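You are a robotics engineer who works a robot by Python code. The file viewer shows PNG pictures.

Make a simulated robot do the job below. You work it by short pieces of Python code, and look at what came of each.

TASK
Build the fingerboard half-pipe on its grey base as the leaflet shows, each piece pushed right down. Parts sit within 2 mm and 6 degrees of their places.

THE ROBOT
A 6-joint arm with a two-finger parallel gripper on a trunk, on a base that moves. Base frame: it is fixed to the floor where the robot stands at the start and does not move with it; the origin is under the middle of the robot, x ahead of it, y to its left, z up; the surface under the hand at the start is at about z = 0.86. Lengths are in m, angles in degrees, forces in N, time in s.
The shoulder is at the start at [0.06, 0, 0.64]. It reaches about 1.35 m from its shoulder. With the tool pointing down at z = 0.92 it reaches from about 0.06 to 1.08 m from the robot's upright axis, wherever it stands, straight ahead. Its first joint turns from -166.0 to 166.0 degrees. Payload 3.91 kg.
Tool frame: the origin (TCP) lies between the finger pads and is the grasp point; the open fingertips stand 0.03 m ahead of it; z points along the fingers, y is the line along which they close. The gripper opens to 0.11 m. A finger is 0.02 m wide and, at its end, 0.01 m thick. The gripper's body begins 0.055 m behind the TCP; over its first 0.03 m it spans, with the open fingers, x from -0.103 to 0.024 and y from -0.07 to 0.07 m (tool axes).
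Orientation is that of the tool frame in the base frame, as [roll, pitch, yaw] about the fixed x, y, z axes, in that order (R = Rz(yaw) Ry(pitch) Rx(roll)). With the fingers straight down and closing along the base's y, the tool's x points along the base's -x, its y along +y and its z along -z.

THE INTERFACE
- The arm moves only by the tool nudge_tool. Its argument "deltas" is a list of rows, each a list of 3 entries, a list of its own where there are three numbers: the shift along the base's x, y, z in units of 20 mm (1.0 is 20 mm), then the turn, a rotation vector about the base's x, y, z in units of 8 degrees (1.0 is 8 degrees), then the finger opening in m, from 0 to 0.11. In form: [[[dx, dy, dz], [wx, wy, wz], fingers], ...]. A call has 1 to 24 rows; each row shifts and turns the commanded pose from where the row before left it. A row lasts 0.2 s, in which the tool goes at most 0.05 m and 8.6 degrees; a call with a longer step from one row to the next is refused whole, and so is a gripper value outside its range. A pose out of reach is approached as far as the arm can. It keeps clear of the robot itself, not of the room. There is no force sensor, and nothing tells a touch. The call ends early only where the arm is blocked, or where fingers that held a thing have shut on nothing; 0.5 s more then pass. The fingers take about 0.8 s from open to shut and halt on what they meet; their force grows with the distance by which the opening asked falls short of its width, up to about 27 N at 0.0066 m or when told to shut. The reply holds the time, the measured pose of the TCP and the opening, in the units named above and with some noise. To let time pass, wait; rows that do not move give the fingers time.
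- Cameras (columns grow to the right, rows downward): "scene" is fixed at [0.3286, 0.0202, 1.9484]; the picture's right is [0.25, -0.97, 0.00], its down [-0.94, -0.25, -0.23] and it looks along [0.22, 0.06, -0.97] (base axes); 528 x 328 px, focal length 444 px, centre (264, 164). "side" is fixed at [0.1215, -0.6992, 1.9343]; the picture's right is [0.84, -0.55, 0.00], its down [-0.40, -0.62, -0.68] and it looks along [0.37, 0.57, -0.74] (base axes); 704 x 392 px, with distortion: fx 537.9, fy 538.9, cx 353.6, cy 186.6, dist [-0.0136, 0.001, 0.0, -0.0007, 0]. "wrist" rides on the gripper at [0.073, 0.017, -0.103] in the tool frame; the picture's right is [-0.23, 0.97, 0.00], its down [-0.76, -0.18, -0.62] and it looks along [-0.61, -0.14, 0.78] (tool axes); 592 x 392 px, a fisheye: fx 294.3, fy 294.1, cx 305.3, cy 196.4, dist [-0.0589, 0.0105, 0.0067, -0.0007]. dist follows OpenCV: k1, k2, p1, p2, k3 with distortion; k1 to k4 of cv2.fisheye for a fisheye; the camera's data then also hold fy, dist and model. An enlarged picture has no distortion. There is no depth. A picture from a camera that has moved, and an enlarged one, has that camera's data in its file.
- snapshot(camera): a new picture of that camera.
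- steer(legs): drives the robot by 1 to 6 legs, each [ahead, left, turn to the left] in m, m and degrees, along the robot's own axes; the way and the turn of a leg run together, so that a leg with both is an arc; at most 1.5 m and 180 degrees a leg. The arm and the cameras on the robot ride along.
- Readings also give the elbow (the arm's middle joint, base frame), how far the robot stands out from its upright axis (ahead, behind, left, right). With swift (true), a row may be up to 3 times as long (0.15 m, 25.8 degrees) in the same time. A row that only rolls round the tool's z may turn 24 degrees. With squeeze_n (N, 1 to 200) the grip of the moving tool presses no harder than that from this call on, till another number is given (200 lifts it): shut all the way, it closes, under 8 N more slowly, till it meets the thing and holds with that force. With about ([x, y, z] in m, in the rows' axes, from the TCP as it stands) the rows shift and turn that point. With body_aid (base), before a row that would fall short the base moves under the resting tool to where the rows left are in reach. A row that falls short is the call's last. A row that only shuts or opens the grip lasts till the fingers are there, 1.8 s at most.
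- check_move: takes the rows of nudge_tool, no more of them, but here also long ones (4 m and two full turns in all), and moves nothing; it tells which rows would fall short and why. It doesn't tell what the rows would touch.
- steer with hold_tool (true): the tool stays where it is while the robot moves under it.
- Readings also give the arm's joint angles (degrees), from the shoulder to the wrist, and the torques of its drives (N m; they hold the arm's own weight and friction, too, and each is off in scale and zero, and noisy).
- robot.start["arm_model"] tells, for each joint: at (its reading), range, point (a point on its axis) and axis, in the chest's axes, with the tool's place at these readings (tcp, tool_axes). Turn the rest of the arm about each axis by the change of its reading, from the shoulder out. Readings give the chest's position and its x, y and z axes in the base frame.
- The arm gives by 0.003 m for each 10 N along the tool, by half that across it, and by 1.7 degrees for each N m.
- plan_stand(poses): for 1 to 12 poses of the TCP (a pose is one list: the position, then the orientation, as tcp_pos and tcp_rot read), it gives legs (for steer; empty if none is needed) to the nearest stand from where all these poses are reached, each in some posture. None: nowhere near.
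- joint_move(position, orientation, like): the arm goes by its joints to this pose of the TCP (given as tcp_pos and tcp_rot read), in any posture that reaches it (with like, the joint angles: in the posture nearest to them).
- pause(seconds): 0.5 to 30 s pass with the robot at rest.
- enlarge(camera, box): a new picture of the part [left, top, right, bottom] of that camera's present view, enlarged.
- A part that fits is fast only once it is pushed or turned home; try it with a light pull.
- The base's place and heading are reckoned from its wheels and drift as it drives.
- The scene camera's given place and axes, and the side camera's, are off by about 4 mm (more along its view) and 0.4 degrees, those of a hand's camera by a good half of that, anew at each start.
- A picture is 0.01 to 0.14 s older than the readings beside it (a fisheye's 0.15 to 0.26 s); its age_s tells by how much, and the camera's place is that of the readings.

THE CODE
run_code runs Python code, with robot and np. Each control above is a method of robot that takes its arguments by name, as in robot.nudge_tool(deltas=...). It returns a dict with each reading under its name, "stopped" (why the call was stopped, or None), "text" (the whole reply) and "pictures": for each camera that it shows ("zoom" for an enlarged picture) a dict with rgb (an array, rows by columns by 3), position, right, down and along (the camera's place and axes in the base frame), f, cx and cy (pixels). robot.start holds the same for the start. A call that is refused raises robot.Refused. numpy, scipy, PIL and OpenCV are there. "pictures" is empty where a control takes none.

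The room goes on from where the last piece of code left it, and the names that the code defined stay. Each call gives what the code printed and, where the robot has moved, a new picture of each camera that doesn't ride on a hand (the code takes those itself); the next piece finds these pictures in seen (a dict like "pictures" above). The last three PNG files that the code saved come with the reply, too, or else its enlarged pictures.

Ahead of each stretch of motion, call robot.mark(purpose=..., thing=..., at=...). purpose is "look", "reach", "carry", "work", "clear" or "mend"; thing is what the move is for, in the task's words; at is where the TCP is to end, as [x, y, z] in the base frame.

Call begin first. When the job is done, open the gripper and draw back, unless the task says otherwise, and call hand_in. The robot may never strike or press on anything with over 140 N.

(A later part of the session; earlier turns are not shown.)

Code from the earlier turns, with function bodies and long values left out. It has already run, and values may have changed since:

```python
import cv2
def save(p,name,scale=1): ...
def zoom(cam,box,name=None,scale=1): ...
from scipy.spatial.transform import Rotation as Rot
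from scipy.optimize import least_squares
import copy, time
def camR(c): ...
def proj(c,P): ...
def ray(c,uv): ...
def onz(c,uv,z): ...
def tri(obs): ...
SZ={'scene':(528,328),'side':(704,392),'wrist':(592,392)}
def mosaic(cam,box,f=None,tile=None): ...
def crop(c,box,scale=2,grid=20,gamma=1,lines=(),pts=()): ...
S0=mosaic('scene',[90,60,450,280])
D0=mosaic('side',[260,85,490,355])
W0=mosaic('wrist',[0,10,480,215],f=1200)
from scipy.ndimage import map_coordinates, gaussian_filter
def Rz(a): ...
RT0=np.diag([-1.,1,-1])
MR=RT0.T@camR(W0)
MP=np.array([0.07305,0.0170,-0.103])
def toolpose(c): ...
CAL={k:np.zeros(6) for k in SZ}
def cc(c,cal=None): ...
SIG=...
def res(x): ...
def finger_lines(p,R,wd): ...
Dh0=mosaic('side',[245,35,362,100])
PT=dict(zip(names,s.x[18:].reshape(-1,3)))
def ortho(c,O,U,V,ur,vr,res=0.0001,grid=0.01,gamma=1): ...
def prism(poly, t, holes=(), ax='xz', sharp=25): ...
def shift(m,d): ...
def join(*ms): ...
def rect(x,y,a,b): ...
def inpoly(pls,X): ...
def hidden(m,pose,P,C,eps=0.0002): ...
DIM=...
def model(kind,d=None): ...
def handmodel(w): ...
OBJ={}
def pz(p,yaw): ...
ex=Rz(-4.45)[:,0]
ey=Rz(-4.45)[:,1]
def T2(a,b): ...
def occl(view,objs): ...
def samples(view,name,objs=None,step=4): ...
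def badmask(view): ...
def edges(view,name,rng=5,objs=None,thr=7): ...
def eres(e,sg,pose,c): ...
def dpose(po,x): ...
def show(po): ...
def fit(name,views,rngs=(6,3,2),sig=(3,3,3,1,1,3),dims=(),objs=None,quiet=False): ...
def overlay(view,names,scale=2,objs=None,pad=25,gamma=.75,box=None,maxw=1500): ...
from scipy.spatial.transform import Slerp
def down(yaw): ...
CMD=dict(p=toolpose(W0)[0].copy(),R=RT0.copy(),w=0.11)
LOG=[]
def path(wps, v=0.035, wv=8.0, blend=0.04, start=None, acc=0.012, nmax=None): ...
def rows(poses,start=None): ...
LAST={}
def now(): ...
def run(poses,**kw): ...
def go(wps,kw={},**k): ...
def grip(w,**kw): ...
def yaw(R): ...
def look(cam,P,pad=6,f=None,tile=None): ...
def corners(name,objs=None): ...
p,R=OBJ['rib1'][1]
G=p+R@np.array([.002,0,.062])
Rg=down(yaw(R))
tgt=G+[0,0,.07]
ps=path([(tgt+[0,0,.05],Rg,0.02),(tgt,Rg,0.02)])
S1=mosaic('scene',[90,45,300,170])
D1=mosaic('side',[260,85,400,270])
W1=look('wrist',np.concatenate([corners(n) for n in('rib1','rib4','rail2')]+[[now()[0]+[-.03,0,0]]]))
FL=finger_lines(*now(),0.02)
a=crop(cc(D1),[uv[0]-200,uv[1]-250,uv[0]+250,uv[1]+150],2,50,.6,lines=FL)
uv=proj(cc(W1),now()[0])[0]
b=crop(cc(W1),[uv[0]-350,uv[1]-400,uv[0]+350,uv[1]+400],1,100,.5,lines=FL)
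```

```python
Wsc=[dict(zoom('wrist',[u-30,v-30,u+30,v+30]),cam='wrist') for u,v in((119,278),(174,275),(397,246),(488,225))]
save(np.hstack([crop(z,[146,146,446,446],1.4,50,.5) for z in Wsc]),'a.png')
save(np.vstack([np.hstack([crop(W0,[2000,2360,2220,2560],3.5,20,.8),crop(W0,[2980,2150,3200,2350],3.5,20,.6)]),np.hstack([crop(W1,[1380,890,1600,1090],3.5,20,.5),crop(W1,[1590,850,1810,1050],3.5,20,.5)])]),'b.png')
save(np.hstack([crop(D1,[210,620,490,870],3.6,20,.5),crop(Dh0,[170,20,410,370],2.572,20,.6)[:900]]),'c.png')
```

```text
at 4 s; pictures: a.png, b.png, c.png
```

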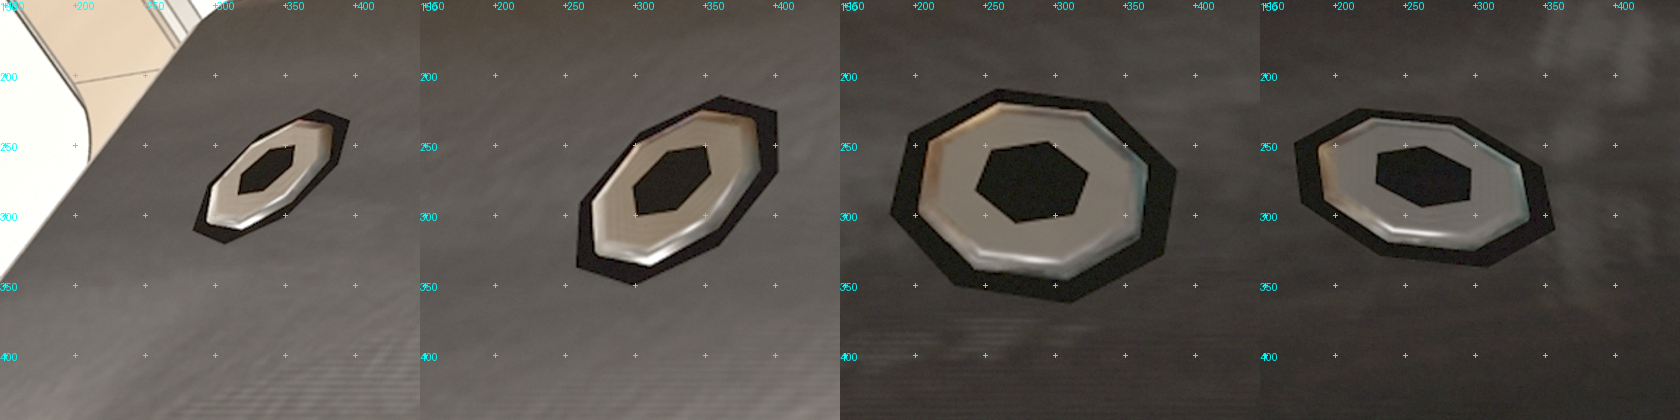

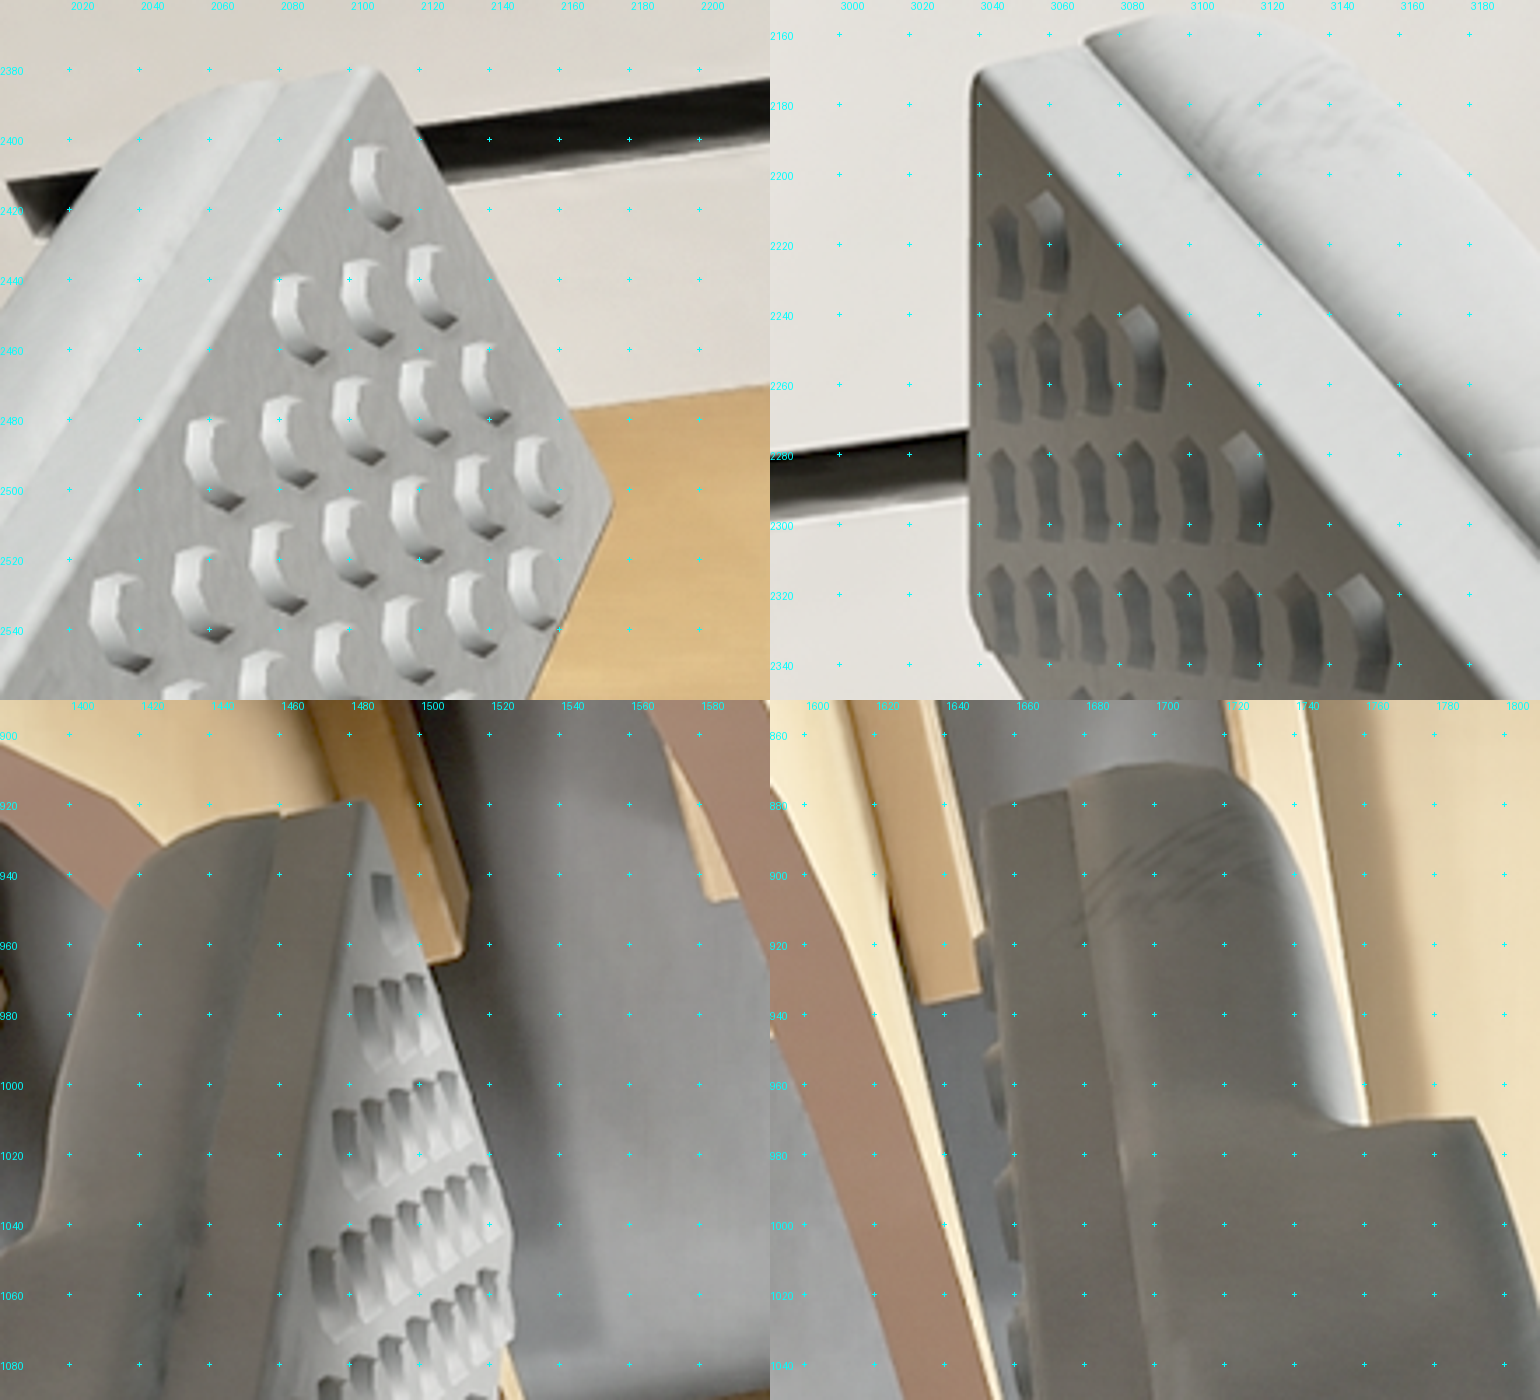

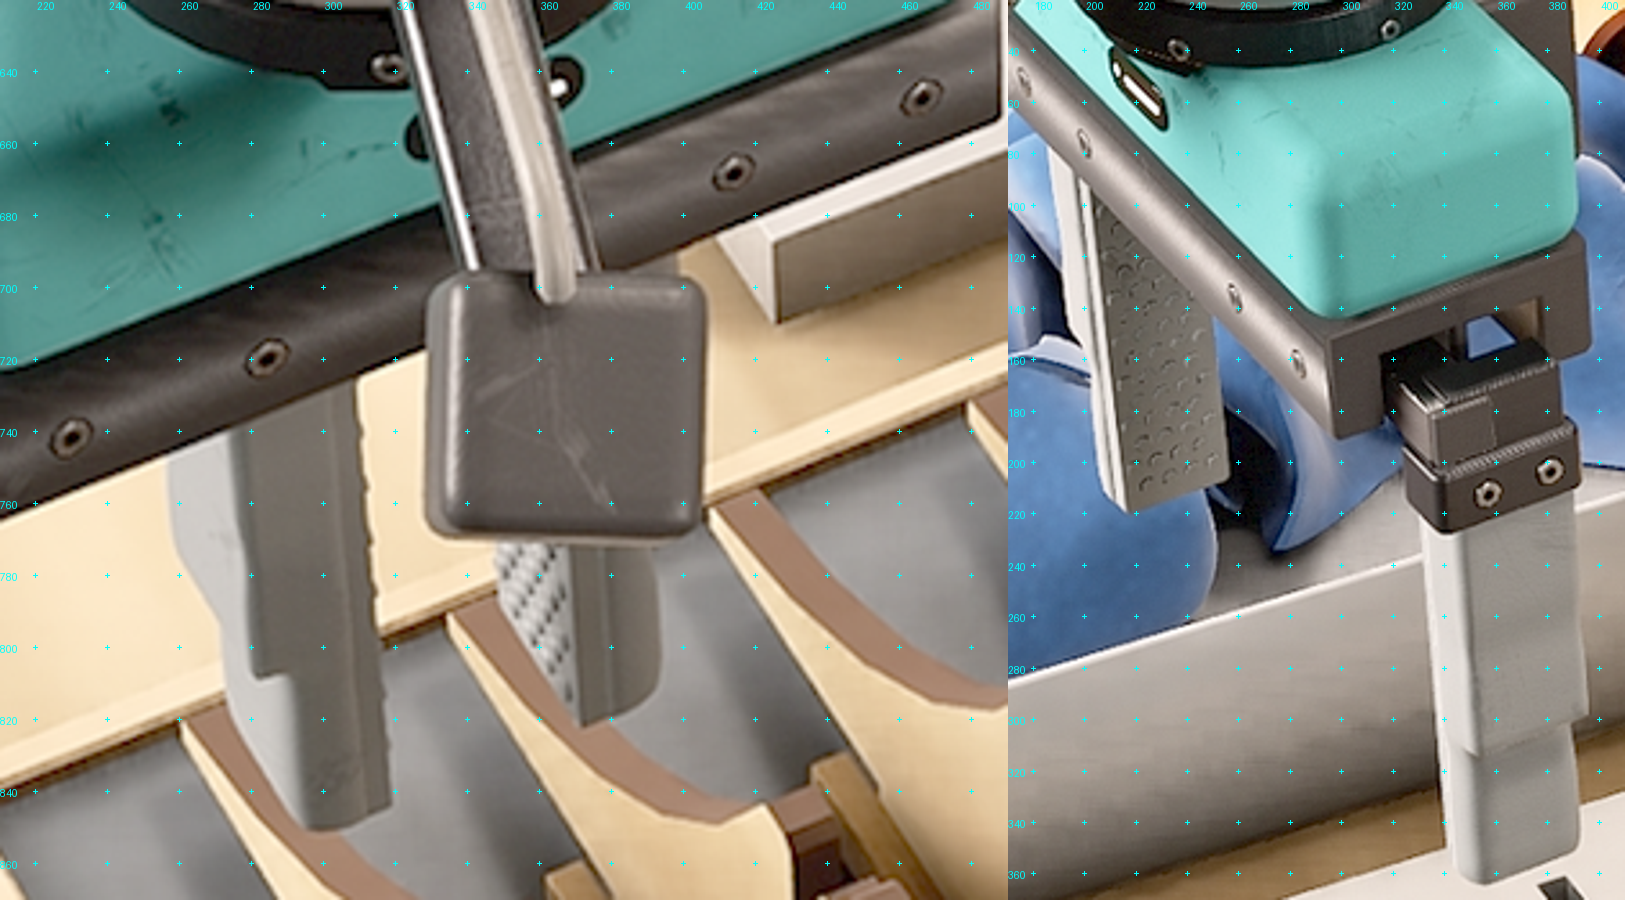

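```python
HF=[(Wsc[0],1,('s',-2),(336,267.4)),(Wsc[1],1,('s',-1),(326,273.9)),(Wsc[2],1,('s',1),(283.1,276.4)),(Wsc[3],1,('s',2),(263.1,271.7)),
(W0,0,('p',1,-1),(2106.9,2378)),(W0,0,('p',-1,-1),(2175.7,2502.9)),(W0,0,('p',1,1),(3037.4,2170.6)),(W0,0,('p',-1,1),(3036.6,2325.7)),
(W1,1,('p',1,-1),(1485.4,917.7)),(W1,1,('p',-1,-1),(1527.4,1045.7)),(W1,1,('p',1,1),(1650.3,880.9)),
(D1,1,('s',2),(230,741.7)),(D1,1,('s',1),(284.2,719.4)),(D1,1,('s',-1),(413.9,668.1)),(D1,1,('s',-2),(466.1,647.2)),(D1,1,('p',1,-1),(371.4,822.5)),(D1,1,('p',1,1),(319.2,844.4)),
(Dh0,0,('s',2),(175.8,51.1)),(Dh0,0,('s',1),(199.5,75.6)),(Dh0,0,('s',-1),(257.9,135.5)),(Dh0,0,('s',-2),(282.8,161.1)),(Dh0,0,('p',1,1),(217,219.8)),(Dh0,0,('p',-1,1),(256.3,205.8))]
ST={0:dict(pose=toolpose(W0),w=.11),1:dict(pose=toolpose(W1),w=.02)}; DEV={0:np.zeros(6),1:np.zeros(6)}
W0['st']=0;W1['st']=1
for z in Wsc: z['st']=1
def cc(c,cal=None,dev=None):
    d=(cal or CAL)[c['cam']]; R=c['R0'] if 'R0' in c else camR(c); p=c['position']
    if c['cam']=='wrist' and 'st' in c:
        Rt=R@MR.T; pt,Rt=dpose((p-Rt@MP,Rt),(dev or DEV)[c['st']]); R=Rt@MR; p=pt+Rt@MP
    R2=R@Rot.from_rotvec(d[3:]).as_matrix()
    o=dict(c); o.update(position=p+R@d[:3],right=R2[:,0],down=R2[:,1],along=R2[:,2]); return o
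HG=np.array([24.,-64,27,49,10,28,0.7])
def hpt(k,g,w):
    if k[0]=='s': return np.array([g[0],np.sign(k[1])*g[1+abs(k[1])],g[1]])/1000
    return np.array([k[1]*g[4]/1000,k[2]*(w/2+g[6]/1000),g[5]/1000])
# rough place of W1 from picks
U=np.concatenate([samples(W1,n,None,3)[2] for n in ['rib1','rib2','rib3','rib4','brace1','brace2','rail1','rail2','base']]); l,t=U.min(0)-25; r_,b=U.max(0)+25; l,t=int(max(l,0)),int(max(t,0)); sc=min(2,1700/(r_-l),1700/(b-t))
def wp(n,q): p,R=OBJ[n][1]; return p+R@np.array(q)/1000
pk=[(wp('rib1',[50,3,65.6]),(1425,73)),(wp('rib2',[50,3,65.6]),(1144,150)),(wp('rib4',[50,3,65.6]),(634,292)),(wp('rib2',[50,-3,0]),(1294,47)),(wp('rib4',[50,-3,0]),(894,161)),(wp('brace1',[-65,-3,0]),(1012,902)),(wp('brace2',[-65,-3,0]),(865,930)),(wp('brace2',[65,-3,0]),(370,308)),(wp('base',[-220.5,80,0]),(734,1021))]
s=least_squares(lambda x:(proj(cc(W1,None,{1:x}),[q[0] for q in pk])-(np.array([q[1] for q in pk])/sc+[l,t])).ravel(),np.zeros(6)); DEV[1]=s.x; print(s.x,np.round(s.fun,1))
def rob(r,fs=.6): return np.sign(r)*fs*np.sqrt(np.log1p((r/fs)**2))
def bundle(views,names,rngs=(5,3,2),dsig=(.7,.7,.7,.07,.07,.07)):
    global HG
    sts=sorted(DEV)
    for rg in rngs:
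        E=[e for e in (edges(v,n,rg*v.get('k',1)) for v in views for n in names) if len(e['I'])>5]
        sg={n:model(OBJ[n][0])['segs'] for n in names}; P0={n:OBJ[n][1] for n in names}
        def un(x):
            cal={k:x[6*i:6*i+6]*SIG[k] for i,k in enumerate(SZ)}; g=x[18:25]; dev={k:x[25+6*i:31+6*i] for i,k in enumerate(sts)}; o=25+6*len(sts)
            return cal,g,dev,{n:dpose(P0[n],x[o+6*i:o+6*i+6]) for i,n in enumerate(names)}
        def f(x,parts=False):
            cal,g,dev,po=un(x); cs={id(v):cc(v,cal,dev) for v in views}
            re=[eres(e,sg[e['name']],po[e['name']],cs[id(e['view'])])/e['view'].get('k',1) for e in E]
            rh=[]
            for v,st,k,uv in HF:
                p,R=dpose(ST[st]['pose'],dev[st]); rh.append((proj(cc(v,cal,dev),p+R@hpt(k,g,ST[st]['w']))[0]-uv)/((2 if v['cam']=='wrist' else .4 if k[0]=='s' else .8)))
            if parts: return re,rh
            pr=[x[:18]]+[dev[k]/dsig for k in sts]+[po[n][1][2,:2]/(0.0001 if n=='base' else .003) for n in names]+[[(g[5]-29)/3]]
            return np.concatenate([rob(np.concatenate(re))*.7]+rh+pr)
        x0=np.concatenate([CAL[k]/SIG[k] for k in SZ]+[HG]+[DEV[k] for k in sts]+[np.zeros(6*len(names))])
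        s=least_squares(f,x0,max_nfev=12); cal,HG,dev,po=un(s.x); CAL.update(cal); DEV.update(dev)
        for n in names: OBJ[n][1]=po[n]
    re,rh=f(s.x,True)
    for k in SZ: print(k,np.round(CAL[k][:3]*1000,2),np.round(np.degrees(CAL[k][3:]),3))
    print('HG',HG,'\nDEV',DEV); print('hand res',np.round(np.linalg.norm(rh,axis=1),1))
    for n in names: print(n,show(OBJ[n][1]),[(len(r),round(float(np.median(abs(r))),2)) for e,r in zip(E,re) if e['name']==n])
t=time.time()
bundle([S0,D0,W0,S1,W1],['base','rib1','rib2','rib3','rib4','brace2','deckA','deckB'])
print(time.time()-t)
save(overlay(W1,['rib1','rib2','rib3','rib4','brace1','brace2','rail1','rail2','base'],maxw=1700),'a.png')
```

```text
[ 0.17    6.94   48.7403 -5.843  11.6847  6.6567] [ -30.8   46.8   14.    11.6   43.6  -45.7  -54.5   77.1  -24.9   27.4 -105.8  -11.7 -120.4   -7.5  -24.1  -37.4  363.9  -75.6]
scene [-1.73 -1.3   2.79] [-0.426 -0.095 -0.206]
side [2.34 1.65 0.97] [-0.211 -0.11  -0.182]
wrist [1.47 2.52 4.55] [-0.065 -0.237  0.24 ]
HG [ 23.438  -64.2283  25.2327  46.0265   9.761   30.0958   0.8731] 
DEV {0: array([ 0.1007, -0.7398,  0.3293,  0.0028,  0.0913, -0.0112]), 1: array([-0.2278,  0.7466, -0.2383,  0.0872, -0.0085, -0.001 ])}
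hand res [0.3 0.7 0.2 0.2 0.3 0.3 0.5 0.7 0.3 1.6 0.1 1.  0.9 0.7 1.2 0.4 0.5 0.7 0.7 0.2 0.2 0.3 0.6]
base [669.55 315.72 875.6 ] rpy [-0.    0.   85.07] [(590, 0.2), (745, 0.18), (956, 0.24), (960, 0.21), (53, 0.2)]
rib1 [470.27 -10.01 875.56] rpy [ -0.04  -0.04 -94.5 ] [(227, 0.15), (163, 0.29), (560, 0.27), (457, 0.2)]
rib2 [504.26 -12.77 875.46] rpy [  0.04  -0.07 -94.46] [(187, 0.15), (142, 0.29), (499, 0.56), (301, 0.21)]
rib3 [538.2  -15.55 875.35] rpy [  0.01  -0.11 -94.47] [(189, 0.16), (159, 0.3), (507, 0.27), (366, 0.22)]
rib4 [572.07 -18.34 875.19] rpy [ -0.09  -0.2  -94.55] [(188, 0.15), (177, 0.33), (435, 0.34), (49, 0.17), (479, 0.25)]
brace2 [644.88 -12.07 906.43] rpy [ -0.11   0.02 -94.61] [(189, 0.16), (180, 0.21), (258, 0.18), (58, 0.12), (331, 0.15)]
deckA [ 491.59 -264.09  886.55] rpy [ 0.18 -0.28 86.58] [(402, 0.22), (424, 0.36), (462, 0.55)]
deckB [ 640.01 -273.37  885.99] rpy [ -0.07   0.05 -94.54] [(327, 0.3), (392, 0.28), (264, 0.36)]
30.214704513549805
at 4 s; pictures: a.png
```

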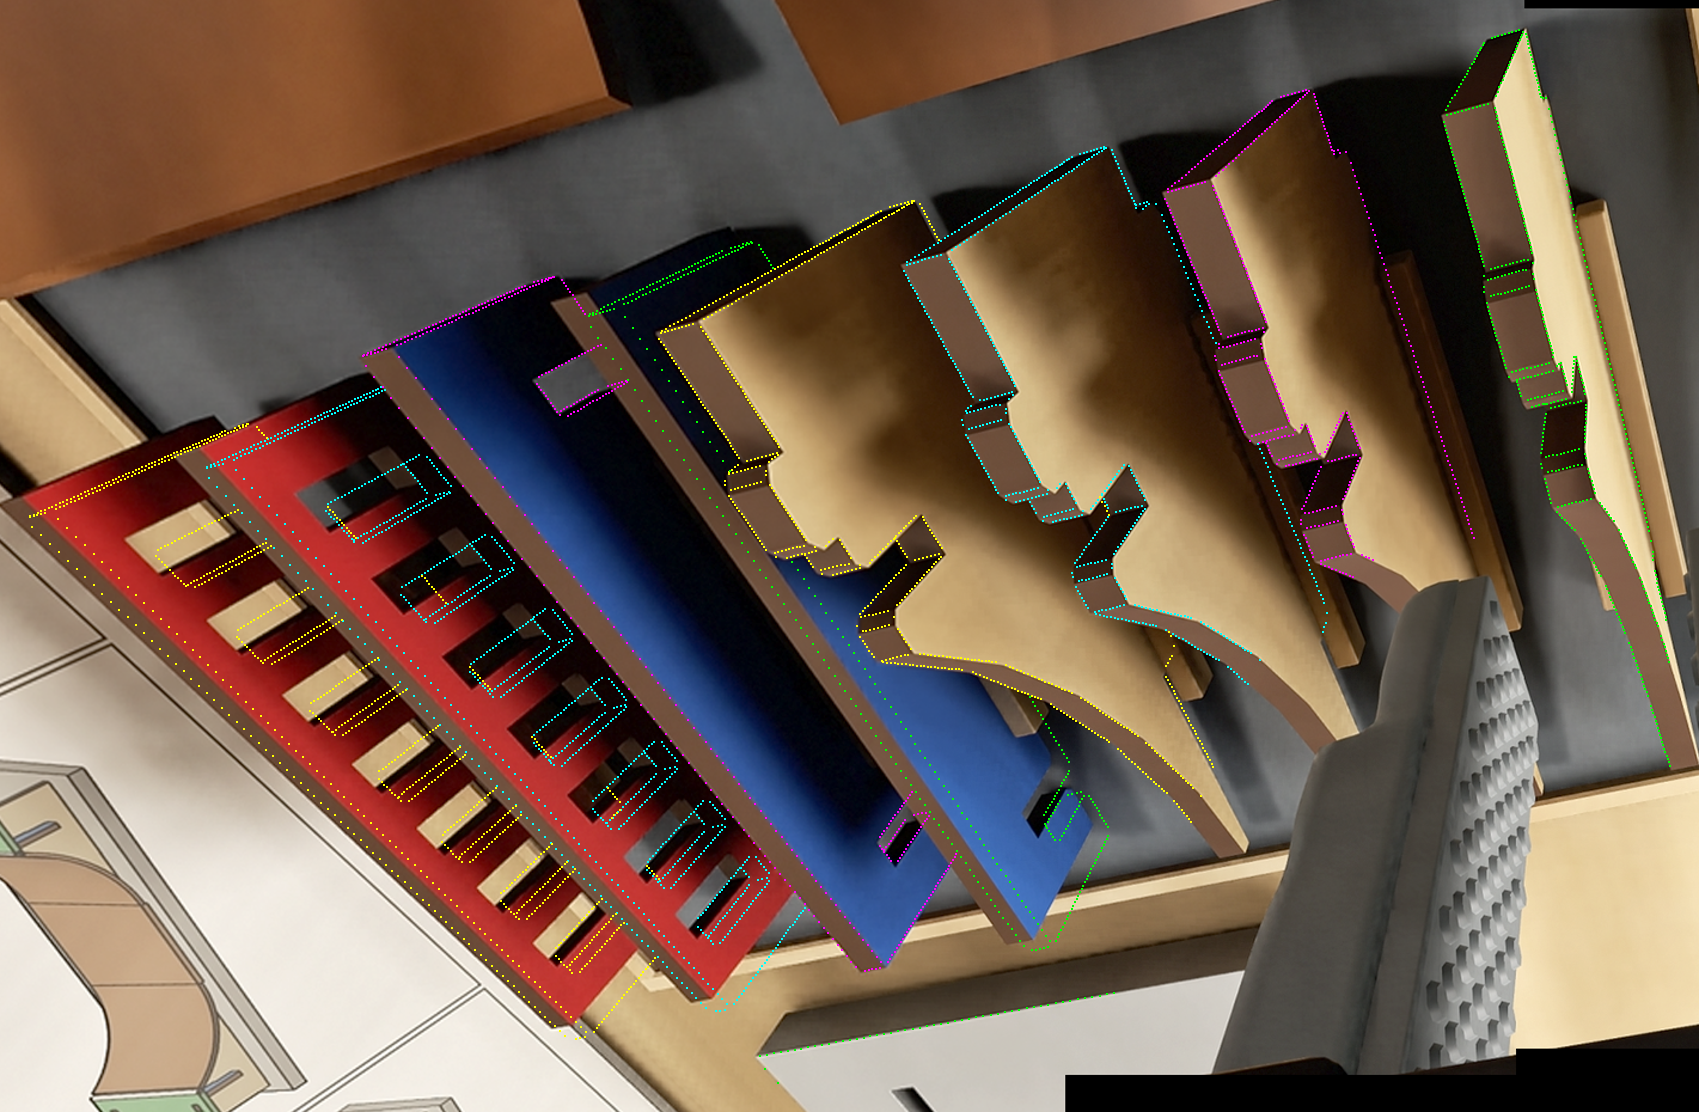

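```python
for n in('brace1','rail1','rail2','sheetA','sheetB'): OBJ[n][1]=dpose(OBJ[n][1],np.array([2.6,-3.1,0.2,0,0,0]))
V=[S0,D0,W0,W1]
fit('brace1',V);fit('brace2',V,dims=['t','L','H','nw','nd','s'],rngs=(3,2))
fit('rail1',V,sig=(3,3,3,.3,.3,3));fit('rail1',V,dims=['t','L','w0','w1','ww','wp','H'],rngs=(3,2),sig=(3,3,3,.1,.1,3));fit('rail2',V)
fit('rib1',V,rngs=(3,2),dims=['t','tip','th','ct','H','n','nw','tb','tw','back','tt'])
fit('rib2',V,rngs=(3,2),dims=['t','tip','th','ct','H','n','nw','tb','tw','back','tt'])
fit('base',[S0,D0,W0,S1],rngs=(3,2),dims=list(DIM['base']))
fit('sheetB',[S0,D0,W0,W1]);fit('sheetA',[S0,D0,W0,W1])
fit('sheetB',[S0,D0,W0,W1],rngs=(2,2),dims=list(DIM['sheet']));fit('sheetA',[S0,D0,W0,W1],rngs=(2,2),dims=list(DIM['sheet']))
save(overlay(S0,['sheetA','sheetB','deckA','deckB']),'a.png');save(overlay(D0,['sheetA','sheetB','deckA','deckB']),'b.png')
p,R=OBJ['rib1'][1]
save(np.vstack([ortho(cc(v),p-R[:,1]*.003,R[:,0],R[:,2],(-.09,.06),(-.016,.012),gamma=.7) for v in (S0,D0,W1)]+[ortho(cc(W1),OBJ['rail1'][1][0]-R[:,1]*.0025,R[:,0],R[:,2],(-.075,.075),(-.012,.045),gamma=.4)]),'c.png')
```

```text
brace1 [610.93  -9.32 906.52] rpy [ -0.12   0.03 -94.59] d [ 0.08 -0.04  0.23 -0.23  0.33 -0.2 ] sd [0.03 0.03 0.05 0.05 0.06 0.03] [(192, 0.13), (183, 0.17), (264, 0.21), (294, 0.32)]
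brace2 [644.92 -12.   906.36] rpy [ -0.21   0.02 -94.59] d [ 0.04  0.07 -0.06  0.01  0.1   0.02] sd [0.03 0.03 0.04 0.04 0.09 0.02] [(192, 0.07), (181, 0.09), (258, 0.1), (332, 0.1)]
{'t': np.float64(6.11), 'L': np.float64(130.26), 'H': np.float64(39.81), 'nw': np.float64(6.97), 'nd': np.float64(19.69), 's': np.float64(50.07)}
rail1 [678.95 -14.71 872.61] rpy [  0.22   0.12 -94.53] d [-0.04 -0.08 -0.92 -0.11  0.43 -0.13] sd [0.05 0.03 0.04 0.05 0.09 0.03] [(278, 0.26), (271, 0.17), (398, 0.25), (605, 0.56)]
rail1 [678.82 -14.69 873.43] rpy [ -0.03   0.03 -94.59] d [-0.13  0.02  0.82 -0.07  0.25 -0.06] sd [0.04 0.02 0.2  0.03 0.07 0.02] [(273, 0.16), (265, 0.17), (417, 0.15), (671, 0.09)]
{'t': np.float64(5.09), 'L': np.float64(120.22), 'w0': np.float64(10.93), 'w1': np.float64(31.96), 'ww': np.float64(6.93), 'wp': np.float64(15.36), 'H': np.float64(39.1)}
rail2 [712.76 -17.41 873.29] rpy [ -0.05   0.03 -94.58] d [-0.34 -0.12 -0.53 -0.18  1.25 -0.14] sd [0.04 0.02 0.03 0.04 0.08 0.03] [(279, 0.16), (286, 0.18), (412, 0.15), (641, 0.26)]
rib1 [470.13 -10.99 876.34] rpy [ -0.12   0.03 -94.54] d [-0.14 -0.98  0.78  0.08  0.07 -0.04] sd [0.03 0.21 0.14 0.05 0.02 0.01] [(227, 0.18), (159, 0.23), (591, 0.3), (460, 0.31)]
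{'t': np.float64(6.03), 'tip': np.float64(-84.17), 'th': np.float64(3.99), 'ct': np.float64(1.45), 'H': np.float64(64.79), 'n': np.float64(11.09), 'nw': np.float64(6.85), 'tb': np.float64(26.16), 'tw': np.float64(11.88), 'back': np.float64(49.11), 'tt': np.float64(6.17)}
rib2 [504.23 -13.3  875.88] rpy [  0.01   0.09 -94.48] d [-0.03 -0.53  0.42  0.17  0.02 -0.02] sd [0.04 0.32 0.2  0.05 0.03 0.02] [(194, 0.16), (141, 0.31), (508, 0.55), (289, 0.08)]
{'t': np.float64(6.08), 'tip': np.float64(-84.03), 'th': np.float64(4.6), 'ct': np.float64(1.85), 'H': np.float64(65.23), 'n': np.float64(11.48), 'nw': np.float64(6.83), 'tb': np.float64(25.73), 'tw': np.float64(12.43), 'back': np.float64(49.49), 'tt': np.float64(6.11)}
base [669.56 315.6  875.68] rpy [ 0.13 -0.05 85.09] d [ 0.01 -0.12  0.08  0.06  0.13  0.01] sd [0.02 0.02 0.04 0.01 0.04 0.  ] [(592, 0.08), (746, 0.13), (958, 0.12), (960, 0.09)]
{'su': np.float64(160.33), 'sl': np.float64(81.07), 'sw': np.float64(6.67), 'sv': np.float64(50.07), 'fl': np.float64(109.54), 'fw': np.float64(130.44), 'fh': np.float64(6.18), 'bl': np.float64(440.75), 'bw': np.float64(160.17)}
sheetB [ 649.05 -158.97  877.42] rpy [ -0.08  -0.05 -94.59] d [-0.73 -0.26  1.85  1.21 -0.03 -0.07] sd [0.02 0.02 0.03 0.02 0.02 0.02] [(363, 0.28), (334, 0.48), (363, 0.19), (331, 0.21)]
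sheetA [ 494.03 -139.65  877.78] rpy [-0.04  0.1  -5.42] d [ 0.74  0.65  1.35 -0.11  1.87 -0.16] sd [0.01 0.01 0.02 0.01 0.03 0.02] [(395, 0.37), (408, 0.46), (532, 0.27), (207, 0.14)]
sheetB [ 649.1  -159.1   877.33] rpy [ -0.16   0.02 -94.58] d [ 0.06 -0.12 -0.09  0.08  0.07  0.02] sd [0.03 0.02 0.05 0.02 0.03 0.02] [(348, 0.14), (335, 0.09), (361, 0.13), (330, 0.13)]
{'R': np.float64(120.44), 't': np.float64(4.02), 'W': np.float64(130.21), 'a': np.float64(29.97)}
sheetA [ 494.07 -139.83  877.64] rpy [ 0.06  0.14 -5.4 ] d [ 0.05 -0.18 -0.13  0.1   0.03  0.02] sd [0.01 0.02 0.03 0.02 0.02 0.01] [(398, 0.09), (416, 0.11), (538, 0.18), (207, 0.13)]
{'R': np.float64(120.35), 't': np.float64(4.04), 'W': np.float64(130.37), 'a': np.float64(29.98)}
at 4 s; pictures: a.png, b.png, c.png
```

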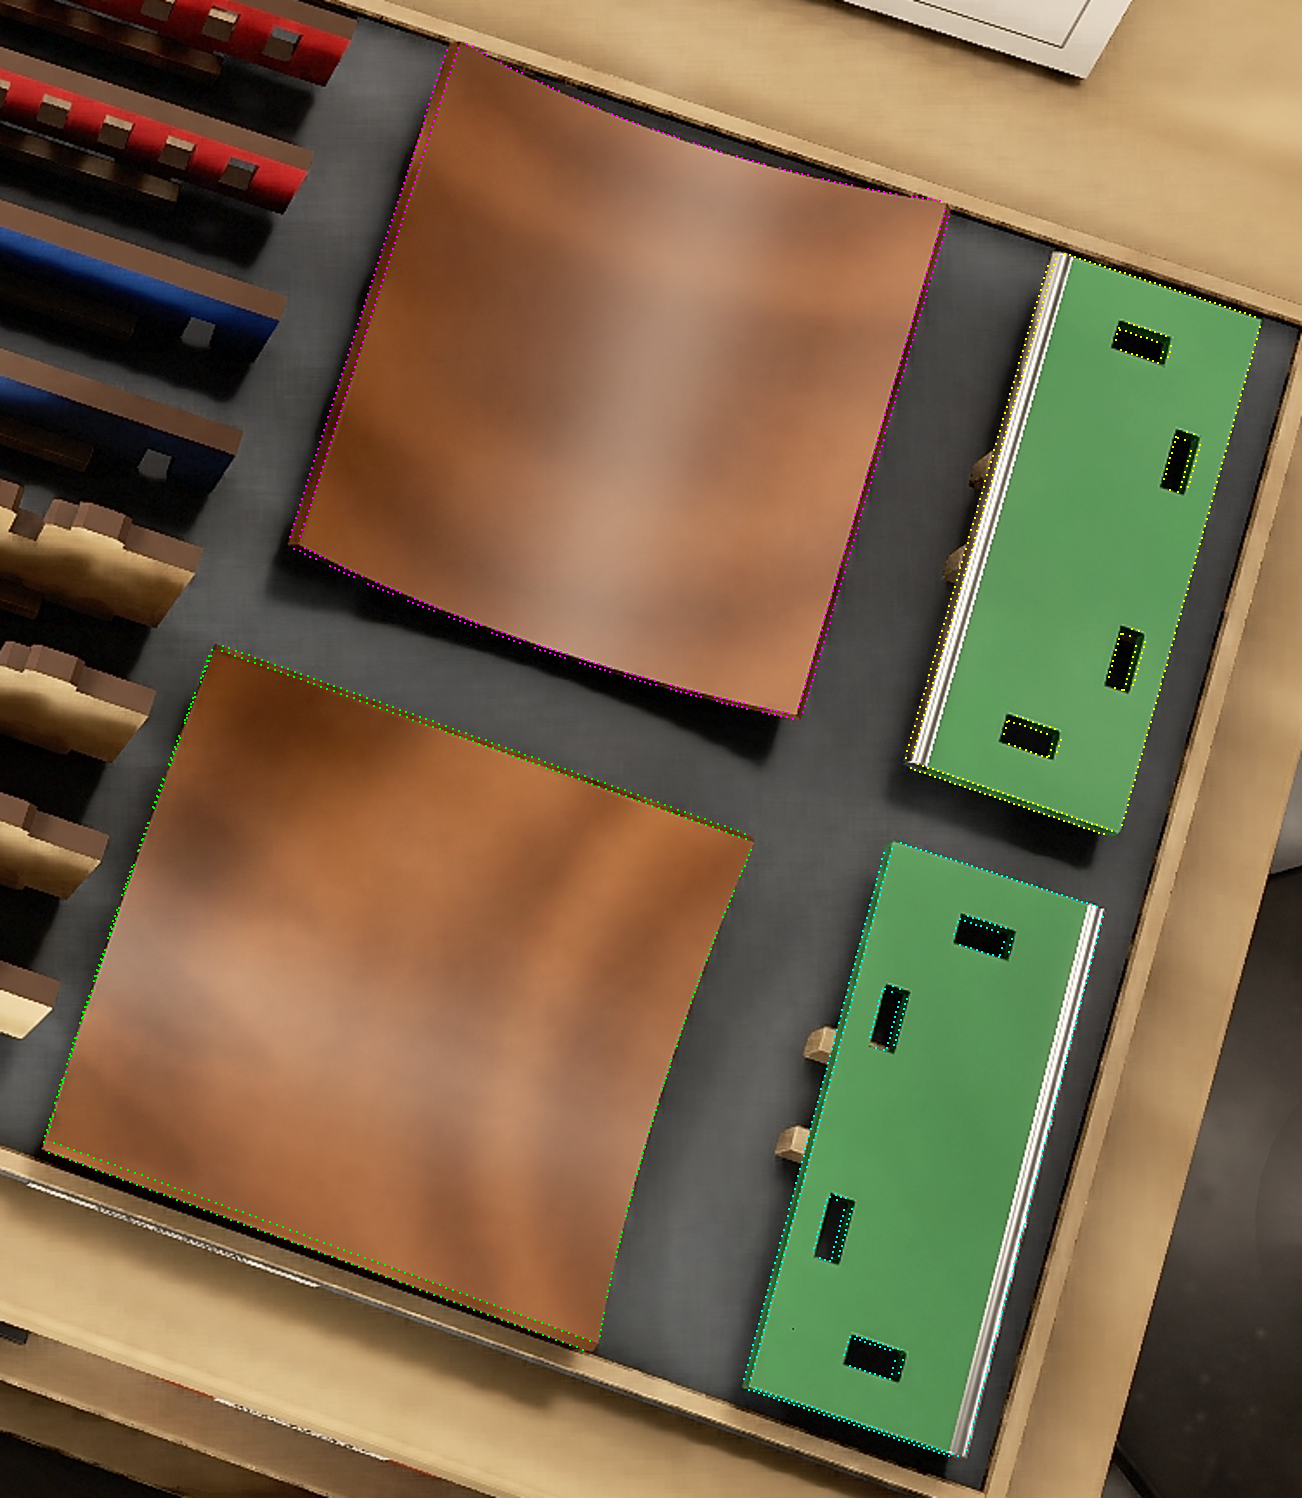

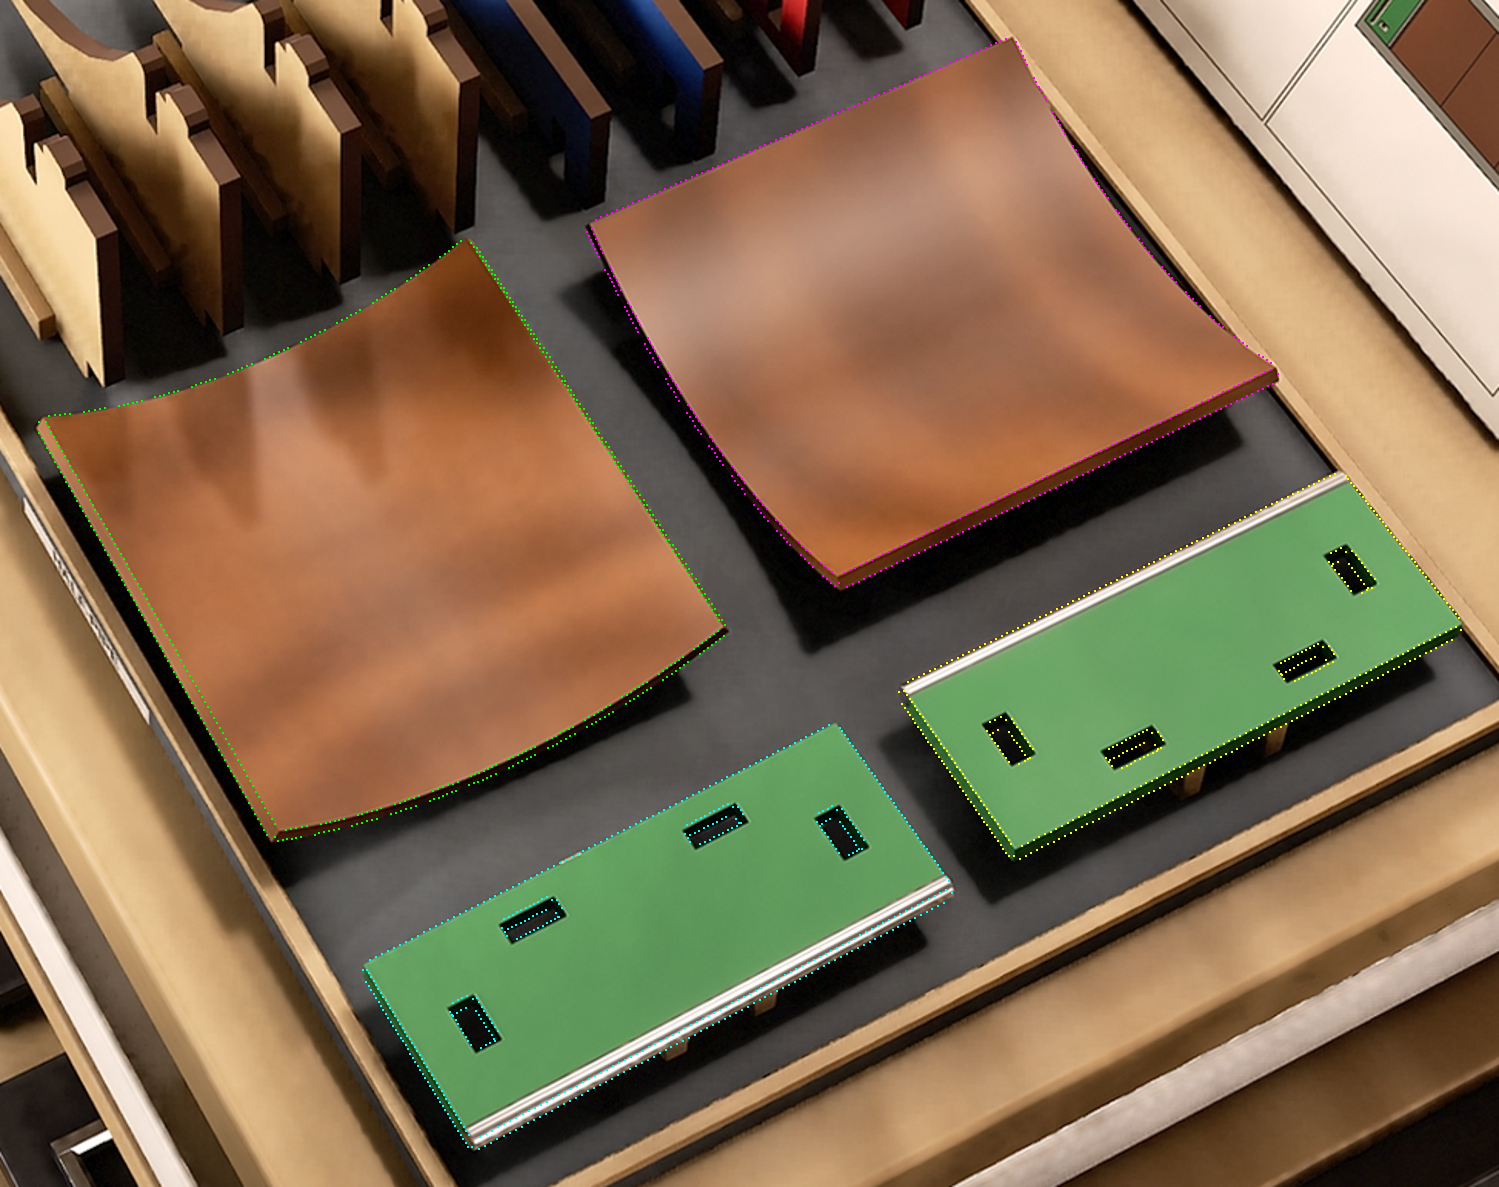

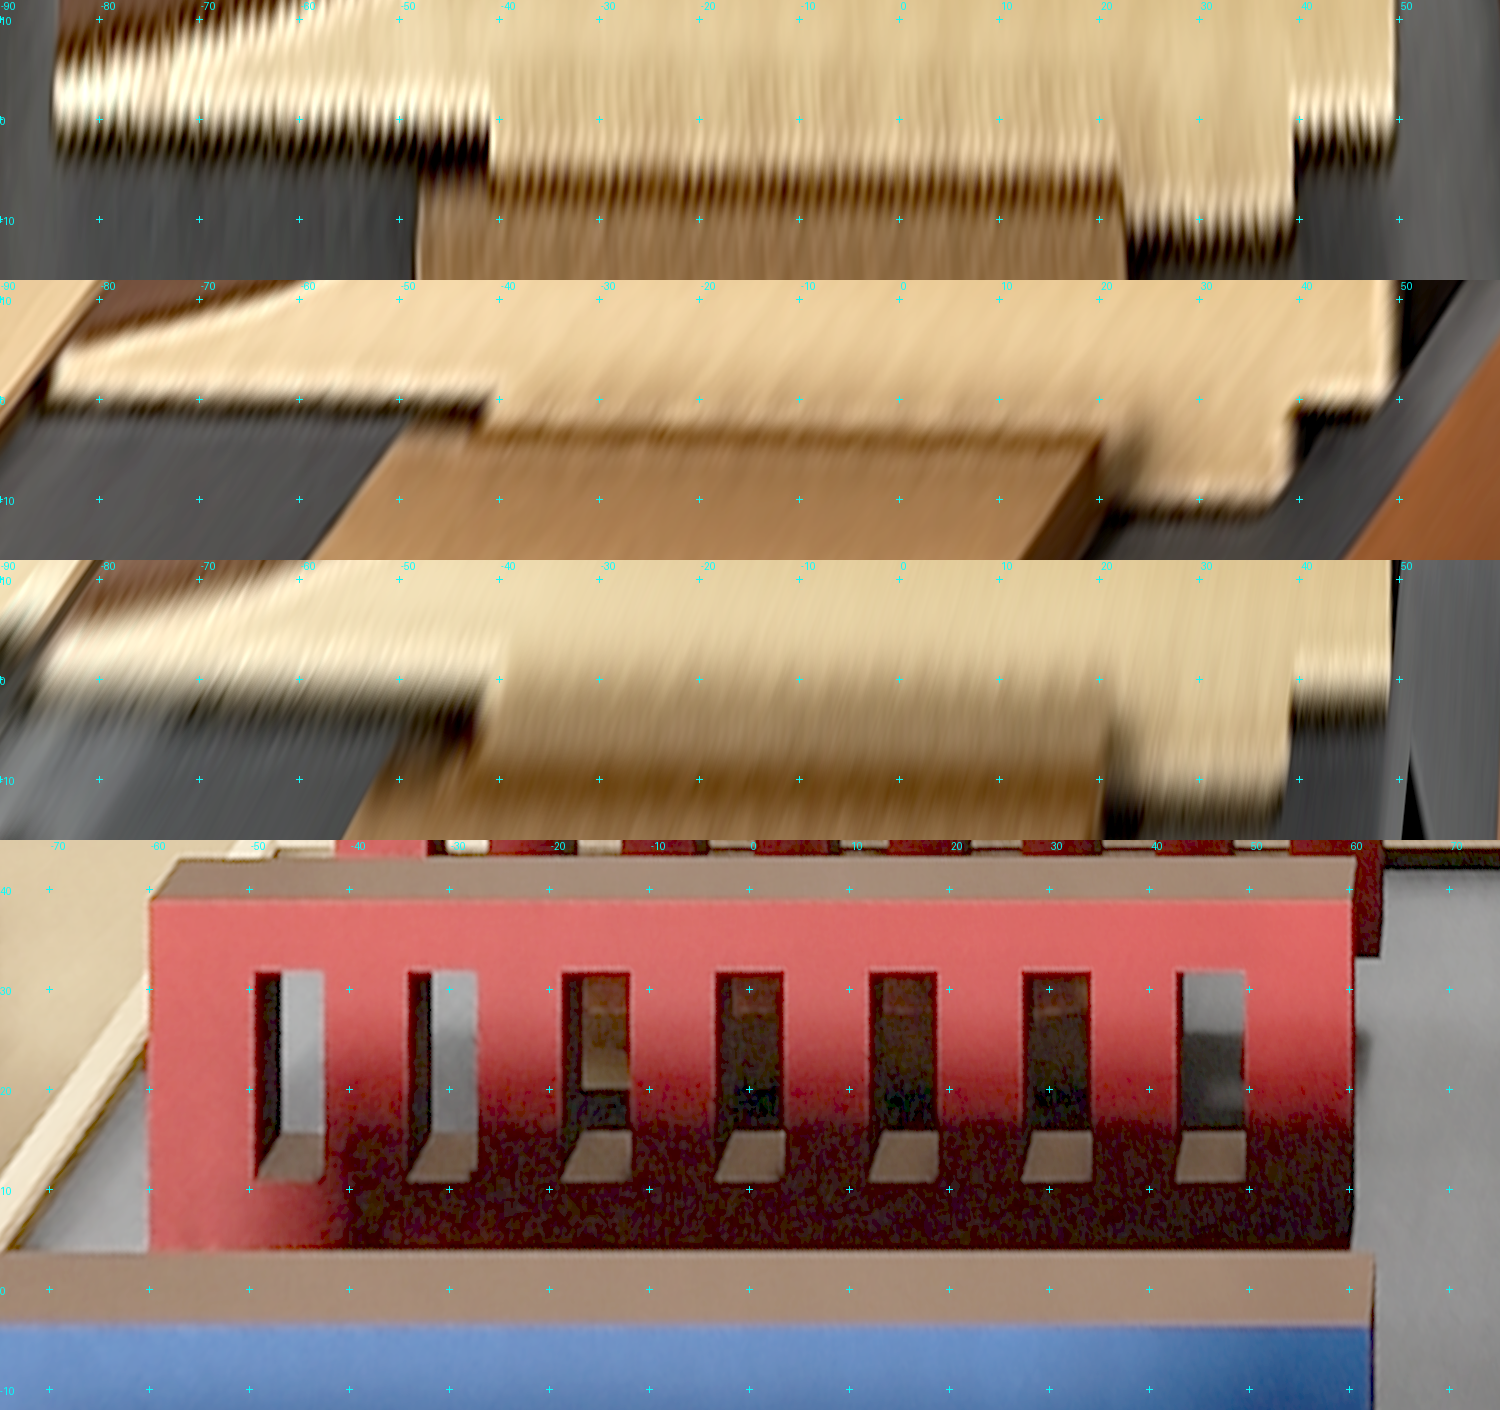

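```python
_model0=model
def model(kind,d=None):
    if kind!='rib': return _model0(kind,d)
    d=type('D',(),d or DIM[kind])
    mid=[(-105+124*np.sin(a),d.H-62+124*(1-np.cos(a))) for a in np.radians([50,40,30,20,10])]
    return prism([(-83.5,0),(-d.tl/2,0),(-d.tl/2,-d.td+1.5),(-d.tl/2+1.5,-d.td),(d.tl/2-1.5,-d.td),(d.tl/2,-d.td+1.5),(d.tl/2,0),(d.back,0),(d.back,d.H),(d.tb+d.tw/2,d.H),(d.tb+d.tw/2,d.H+d.tt-1.5),(d.tb+d.tw/2-1.5,d.H+d.tt),(d.tb-d.tw/2+1.5,d.H+d.tt),(d.tb-d.tw/2,d.H+d.tt-1.5),(d.tb-d.tw/2,d.H),(d.n+d.nw/2+1.5,d.H),(d.n+d.nw/2,d.H-1.5),(d.n+d.nw/2,d.H-20),(d.n-d.nw/2,d.H-20),(d.n-d.nw/2,d.H-1.5),(d.n-d.nw/2-1.5,d.H),(d.ct,d.H)]+mid,d.t)
DIM['rib'].update(t=6.05,ct=2.4,H=64.4,n=12.1,nw=6.8,tb=27.1,tw=12,back=50.1,tl=80.1,td=10,tt=6)
DIM['rail'].update(H=40,w0=11.9,w1=32.9); DIM['deck'].update(f=-24.5)
for n in('rail1','rail2'): OBJ[n][1]=dpose(OBJ[n][1],np.array([0,0,-.9,0,0,0]))
OBJ['rib1'][1]=dpose(OBJ['rib1'][1],np.array([0,.9,0,0,0,0]));OBJ['rib2'][1]=dpose(OBJ['rib2'][1],np.array([0,.5,.6,0,0,0]))
for n in('rib3','rib4'): OBJ[n][1]=dpose(OBJ[n][1],np.array([0,0,1.2,0,0,0]))
for n in('rib1','rib2','rib3','rib4'): fit(n,V,rngs=(3,2))
def mul(a,b): return (a[0]+a[1]@b[0],a[1]@b[1])
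def inv(a): return (-a[1].T@a[0],a[1].T)
TRUE={'pose':dpose(toolpose(W1),DEV[1])}
def cmdfor(po):   # command that brings the true tool pose to po, from the last measured offset
    p,R=TRUE['pose']; c=TRUE.get('cmd') or CMD
    return (c['p']+po[0]-p,po[1]@R.T@c['R'])
TRUE['cmd']=dict(CMD)
p,R=OBJ['rib1'][1]; G=(p+R@np.array([.002,0,.062]),down(yaw(R))); cp,cR=cmdfor(G)
robot.mark(purpose='reach',thing='first side rib',at=G[0].tolist())
run(path([(cp+[0,0,.045],cR,.02),(cp,cR,.02)],v=.02,blend=.01,acc=.01)+[(cp,cR,0.)])
W2=look('wrist',np.concatenate([corners(n) for n in('rib1','rib3')])); save(overlay(W2,['rib1','rib2','rib3'],maxw=1200),'a.png')
```

```text
rib1 [470.2  -10.02 876.71] rpy [ -0.14   0.03 -94.55] d [ 0.06  0.07  0.36  0.    0.02 -0.01] sd [0.02 0.04 0.03 0.03 0.02 0.01] [(228, 0.11), (157, 0.13), (592, 0.25), (455, 0.18)]
rib2 [504.15 -12.75 876.64] rpy [ -0.13   0.04 -94.53] d [-0.08  0.05  0.16 -0.04  0.14 -0.05] sd [0.02 0.03 0.04 0.03 0.02 0.02] [(204, 0.07), (142, 0.16), (515, 0.58), (303, 0.19)]
rib3 [538.13 -15.49 876.5 ] rpy [ -0.1    0.01 -94.5 ] d [-0.07  0.06 -0.05  0.13  0.1  -0.03] sd [0.02 0.03 0.03 0.03 0.03 0.02] [(190, 0.08), (150, 0.17), (522, 0.24), (368, 0.17)]
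rib4 [572.01 -18.22 876.36] rpy [ -0.19  -0.02 -94.54] d [-0.06  0.12 -0.03  0.19  0.09  0.01] sd [0.03 0.02 0.03 0.03 0.03 0.02] [(189, 0.09), (175, 0.19), (450, 0.18), (483, 0.16)]
t 5.8 n 6 cmd [471.9  -9.4 937. ] cam-cmd [ 0.57 -1.68  1.36] [ 0.11  0.13 -0.12] read-cmd [ 0.  -2.   1.9] w 0.0056 
   q [1.4, -17.5, 0.0, 120.0, -0.3, 77.5, -86.8] tq [-1.41, -5.17, 1.17, -20.52, -0.17, -0.22, -0.28]
at 6 s; pictures: scene, side, a.png
```

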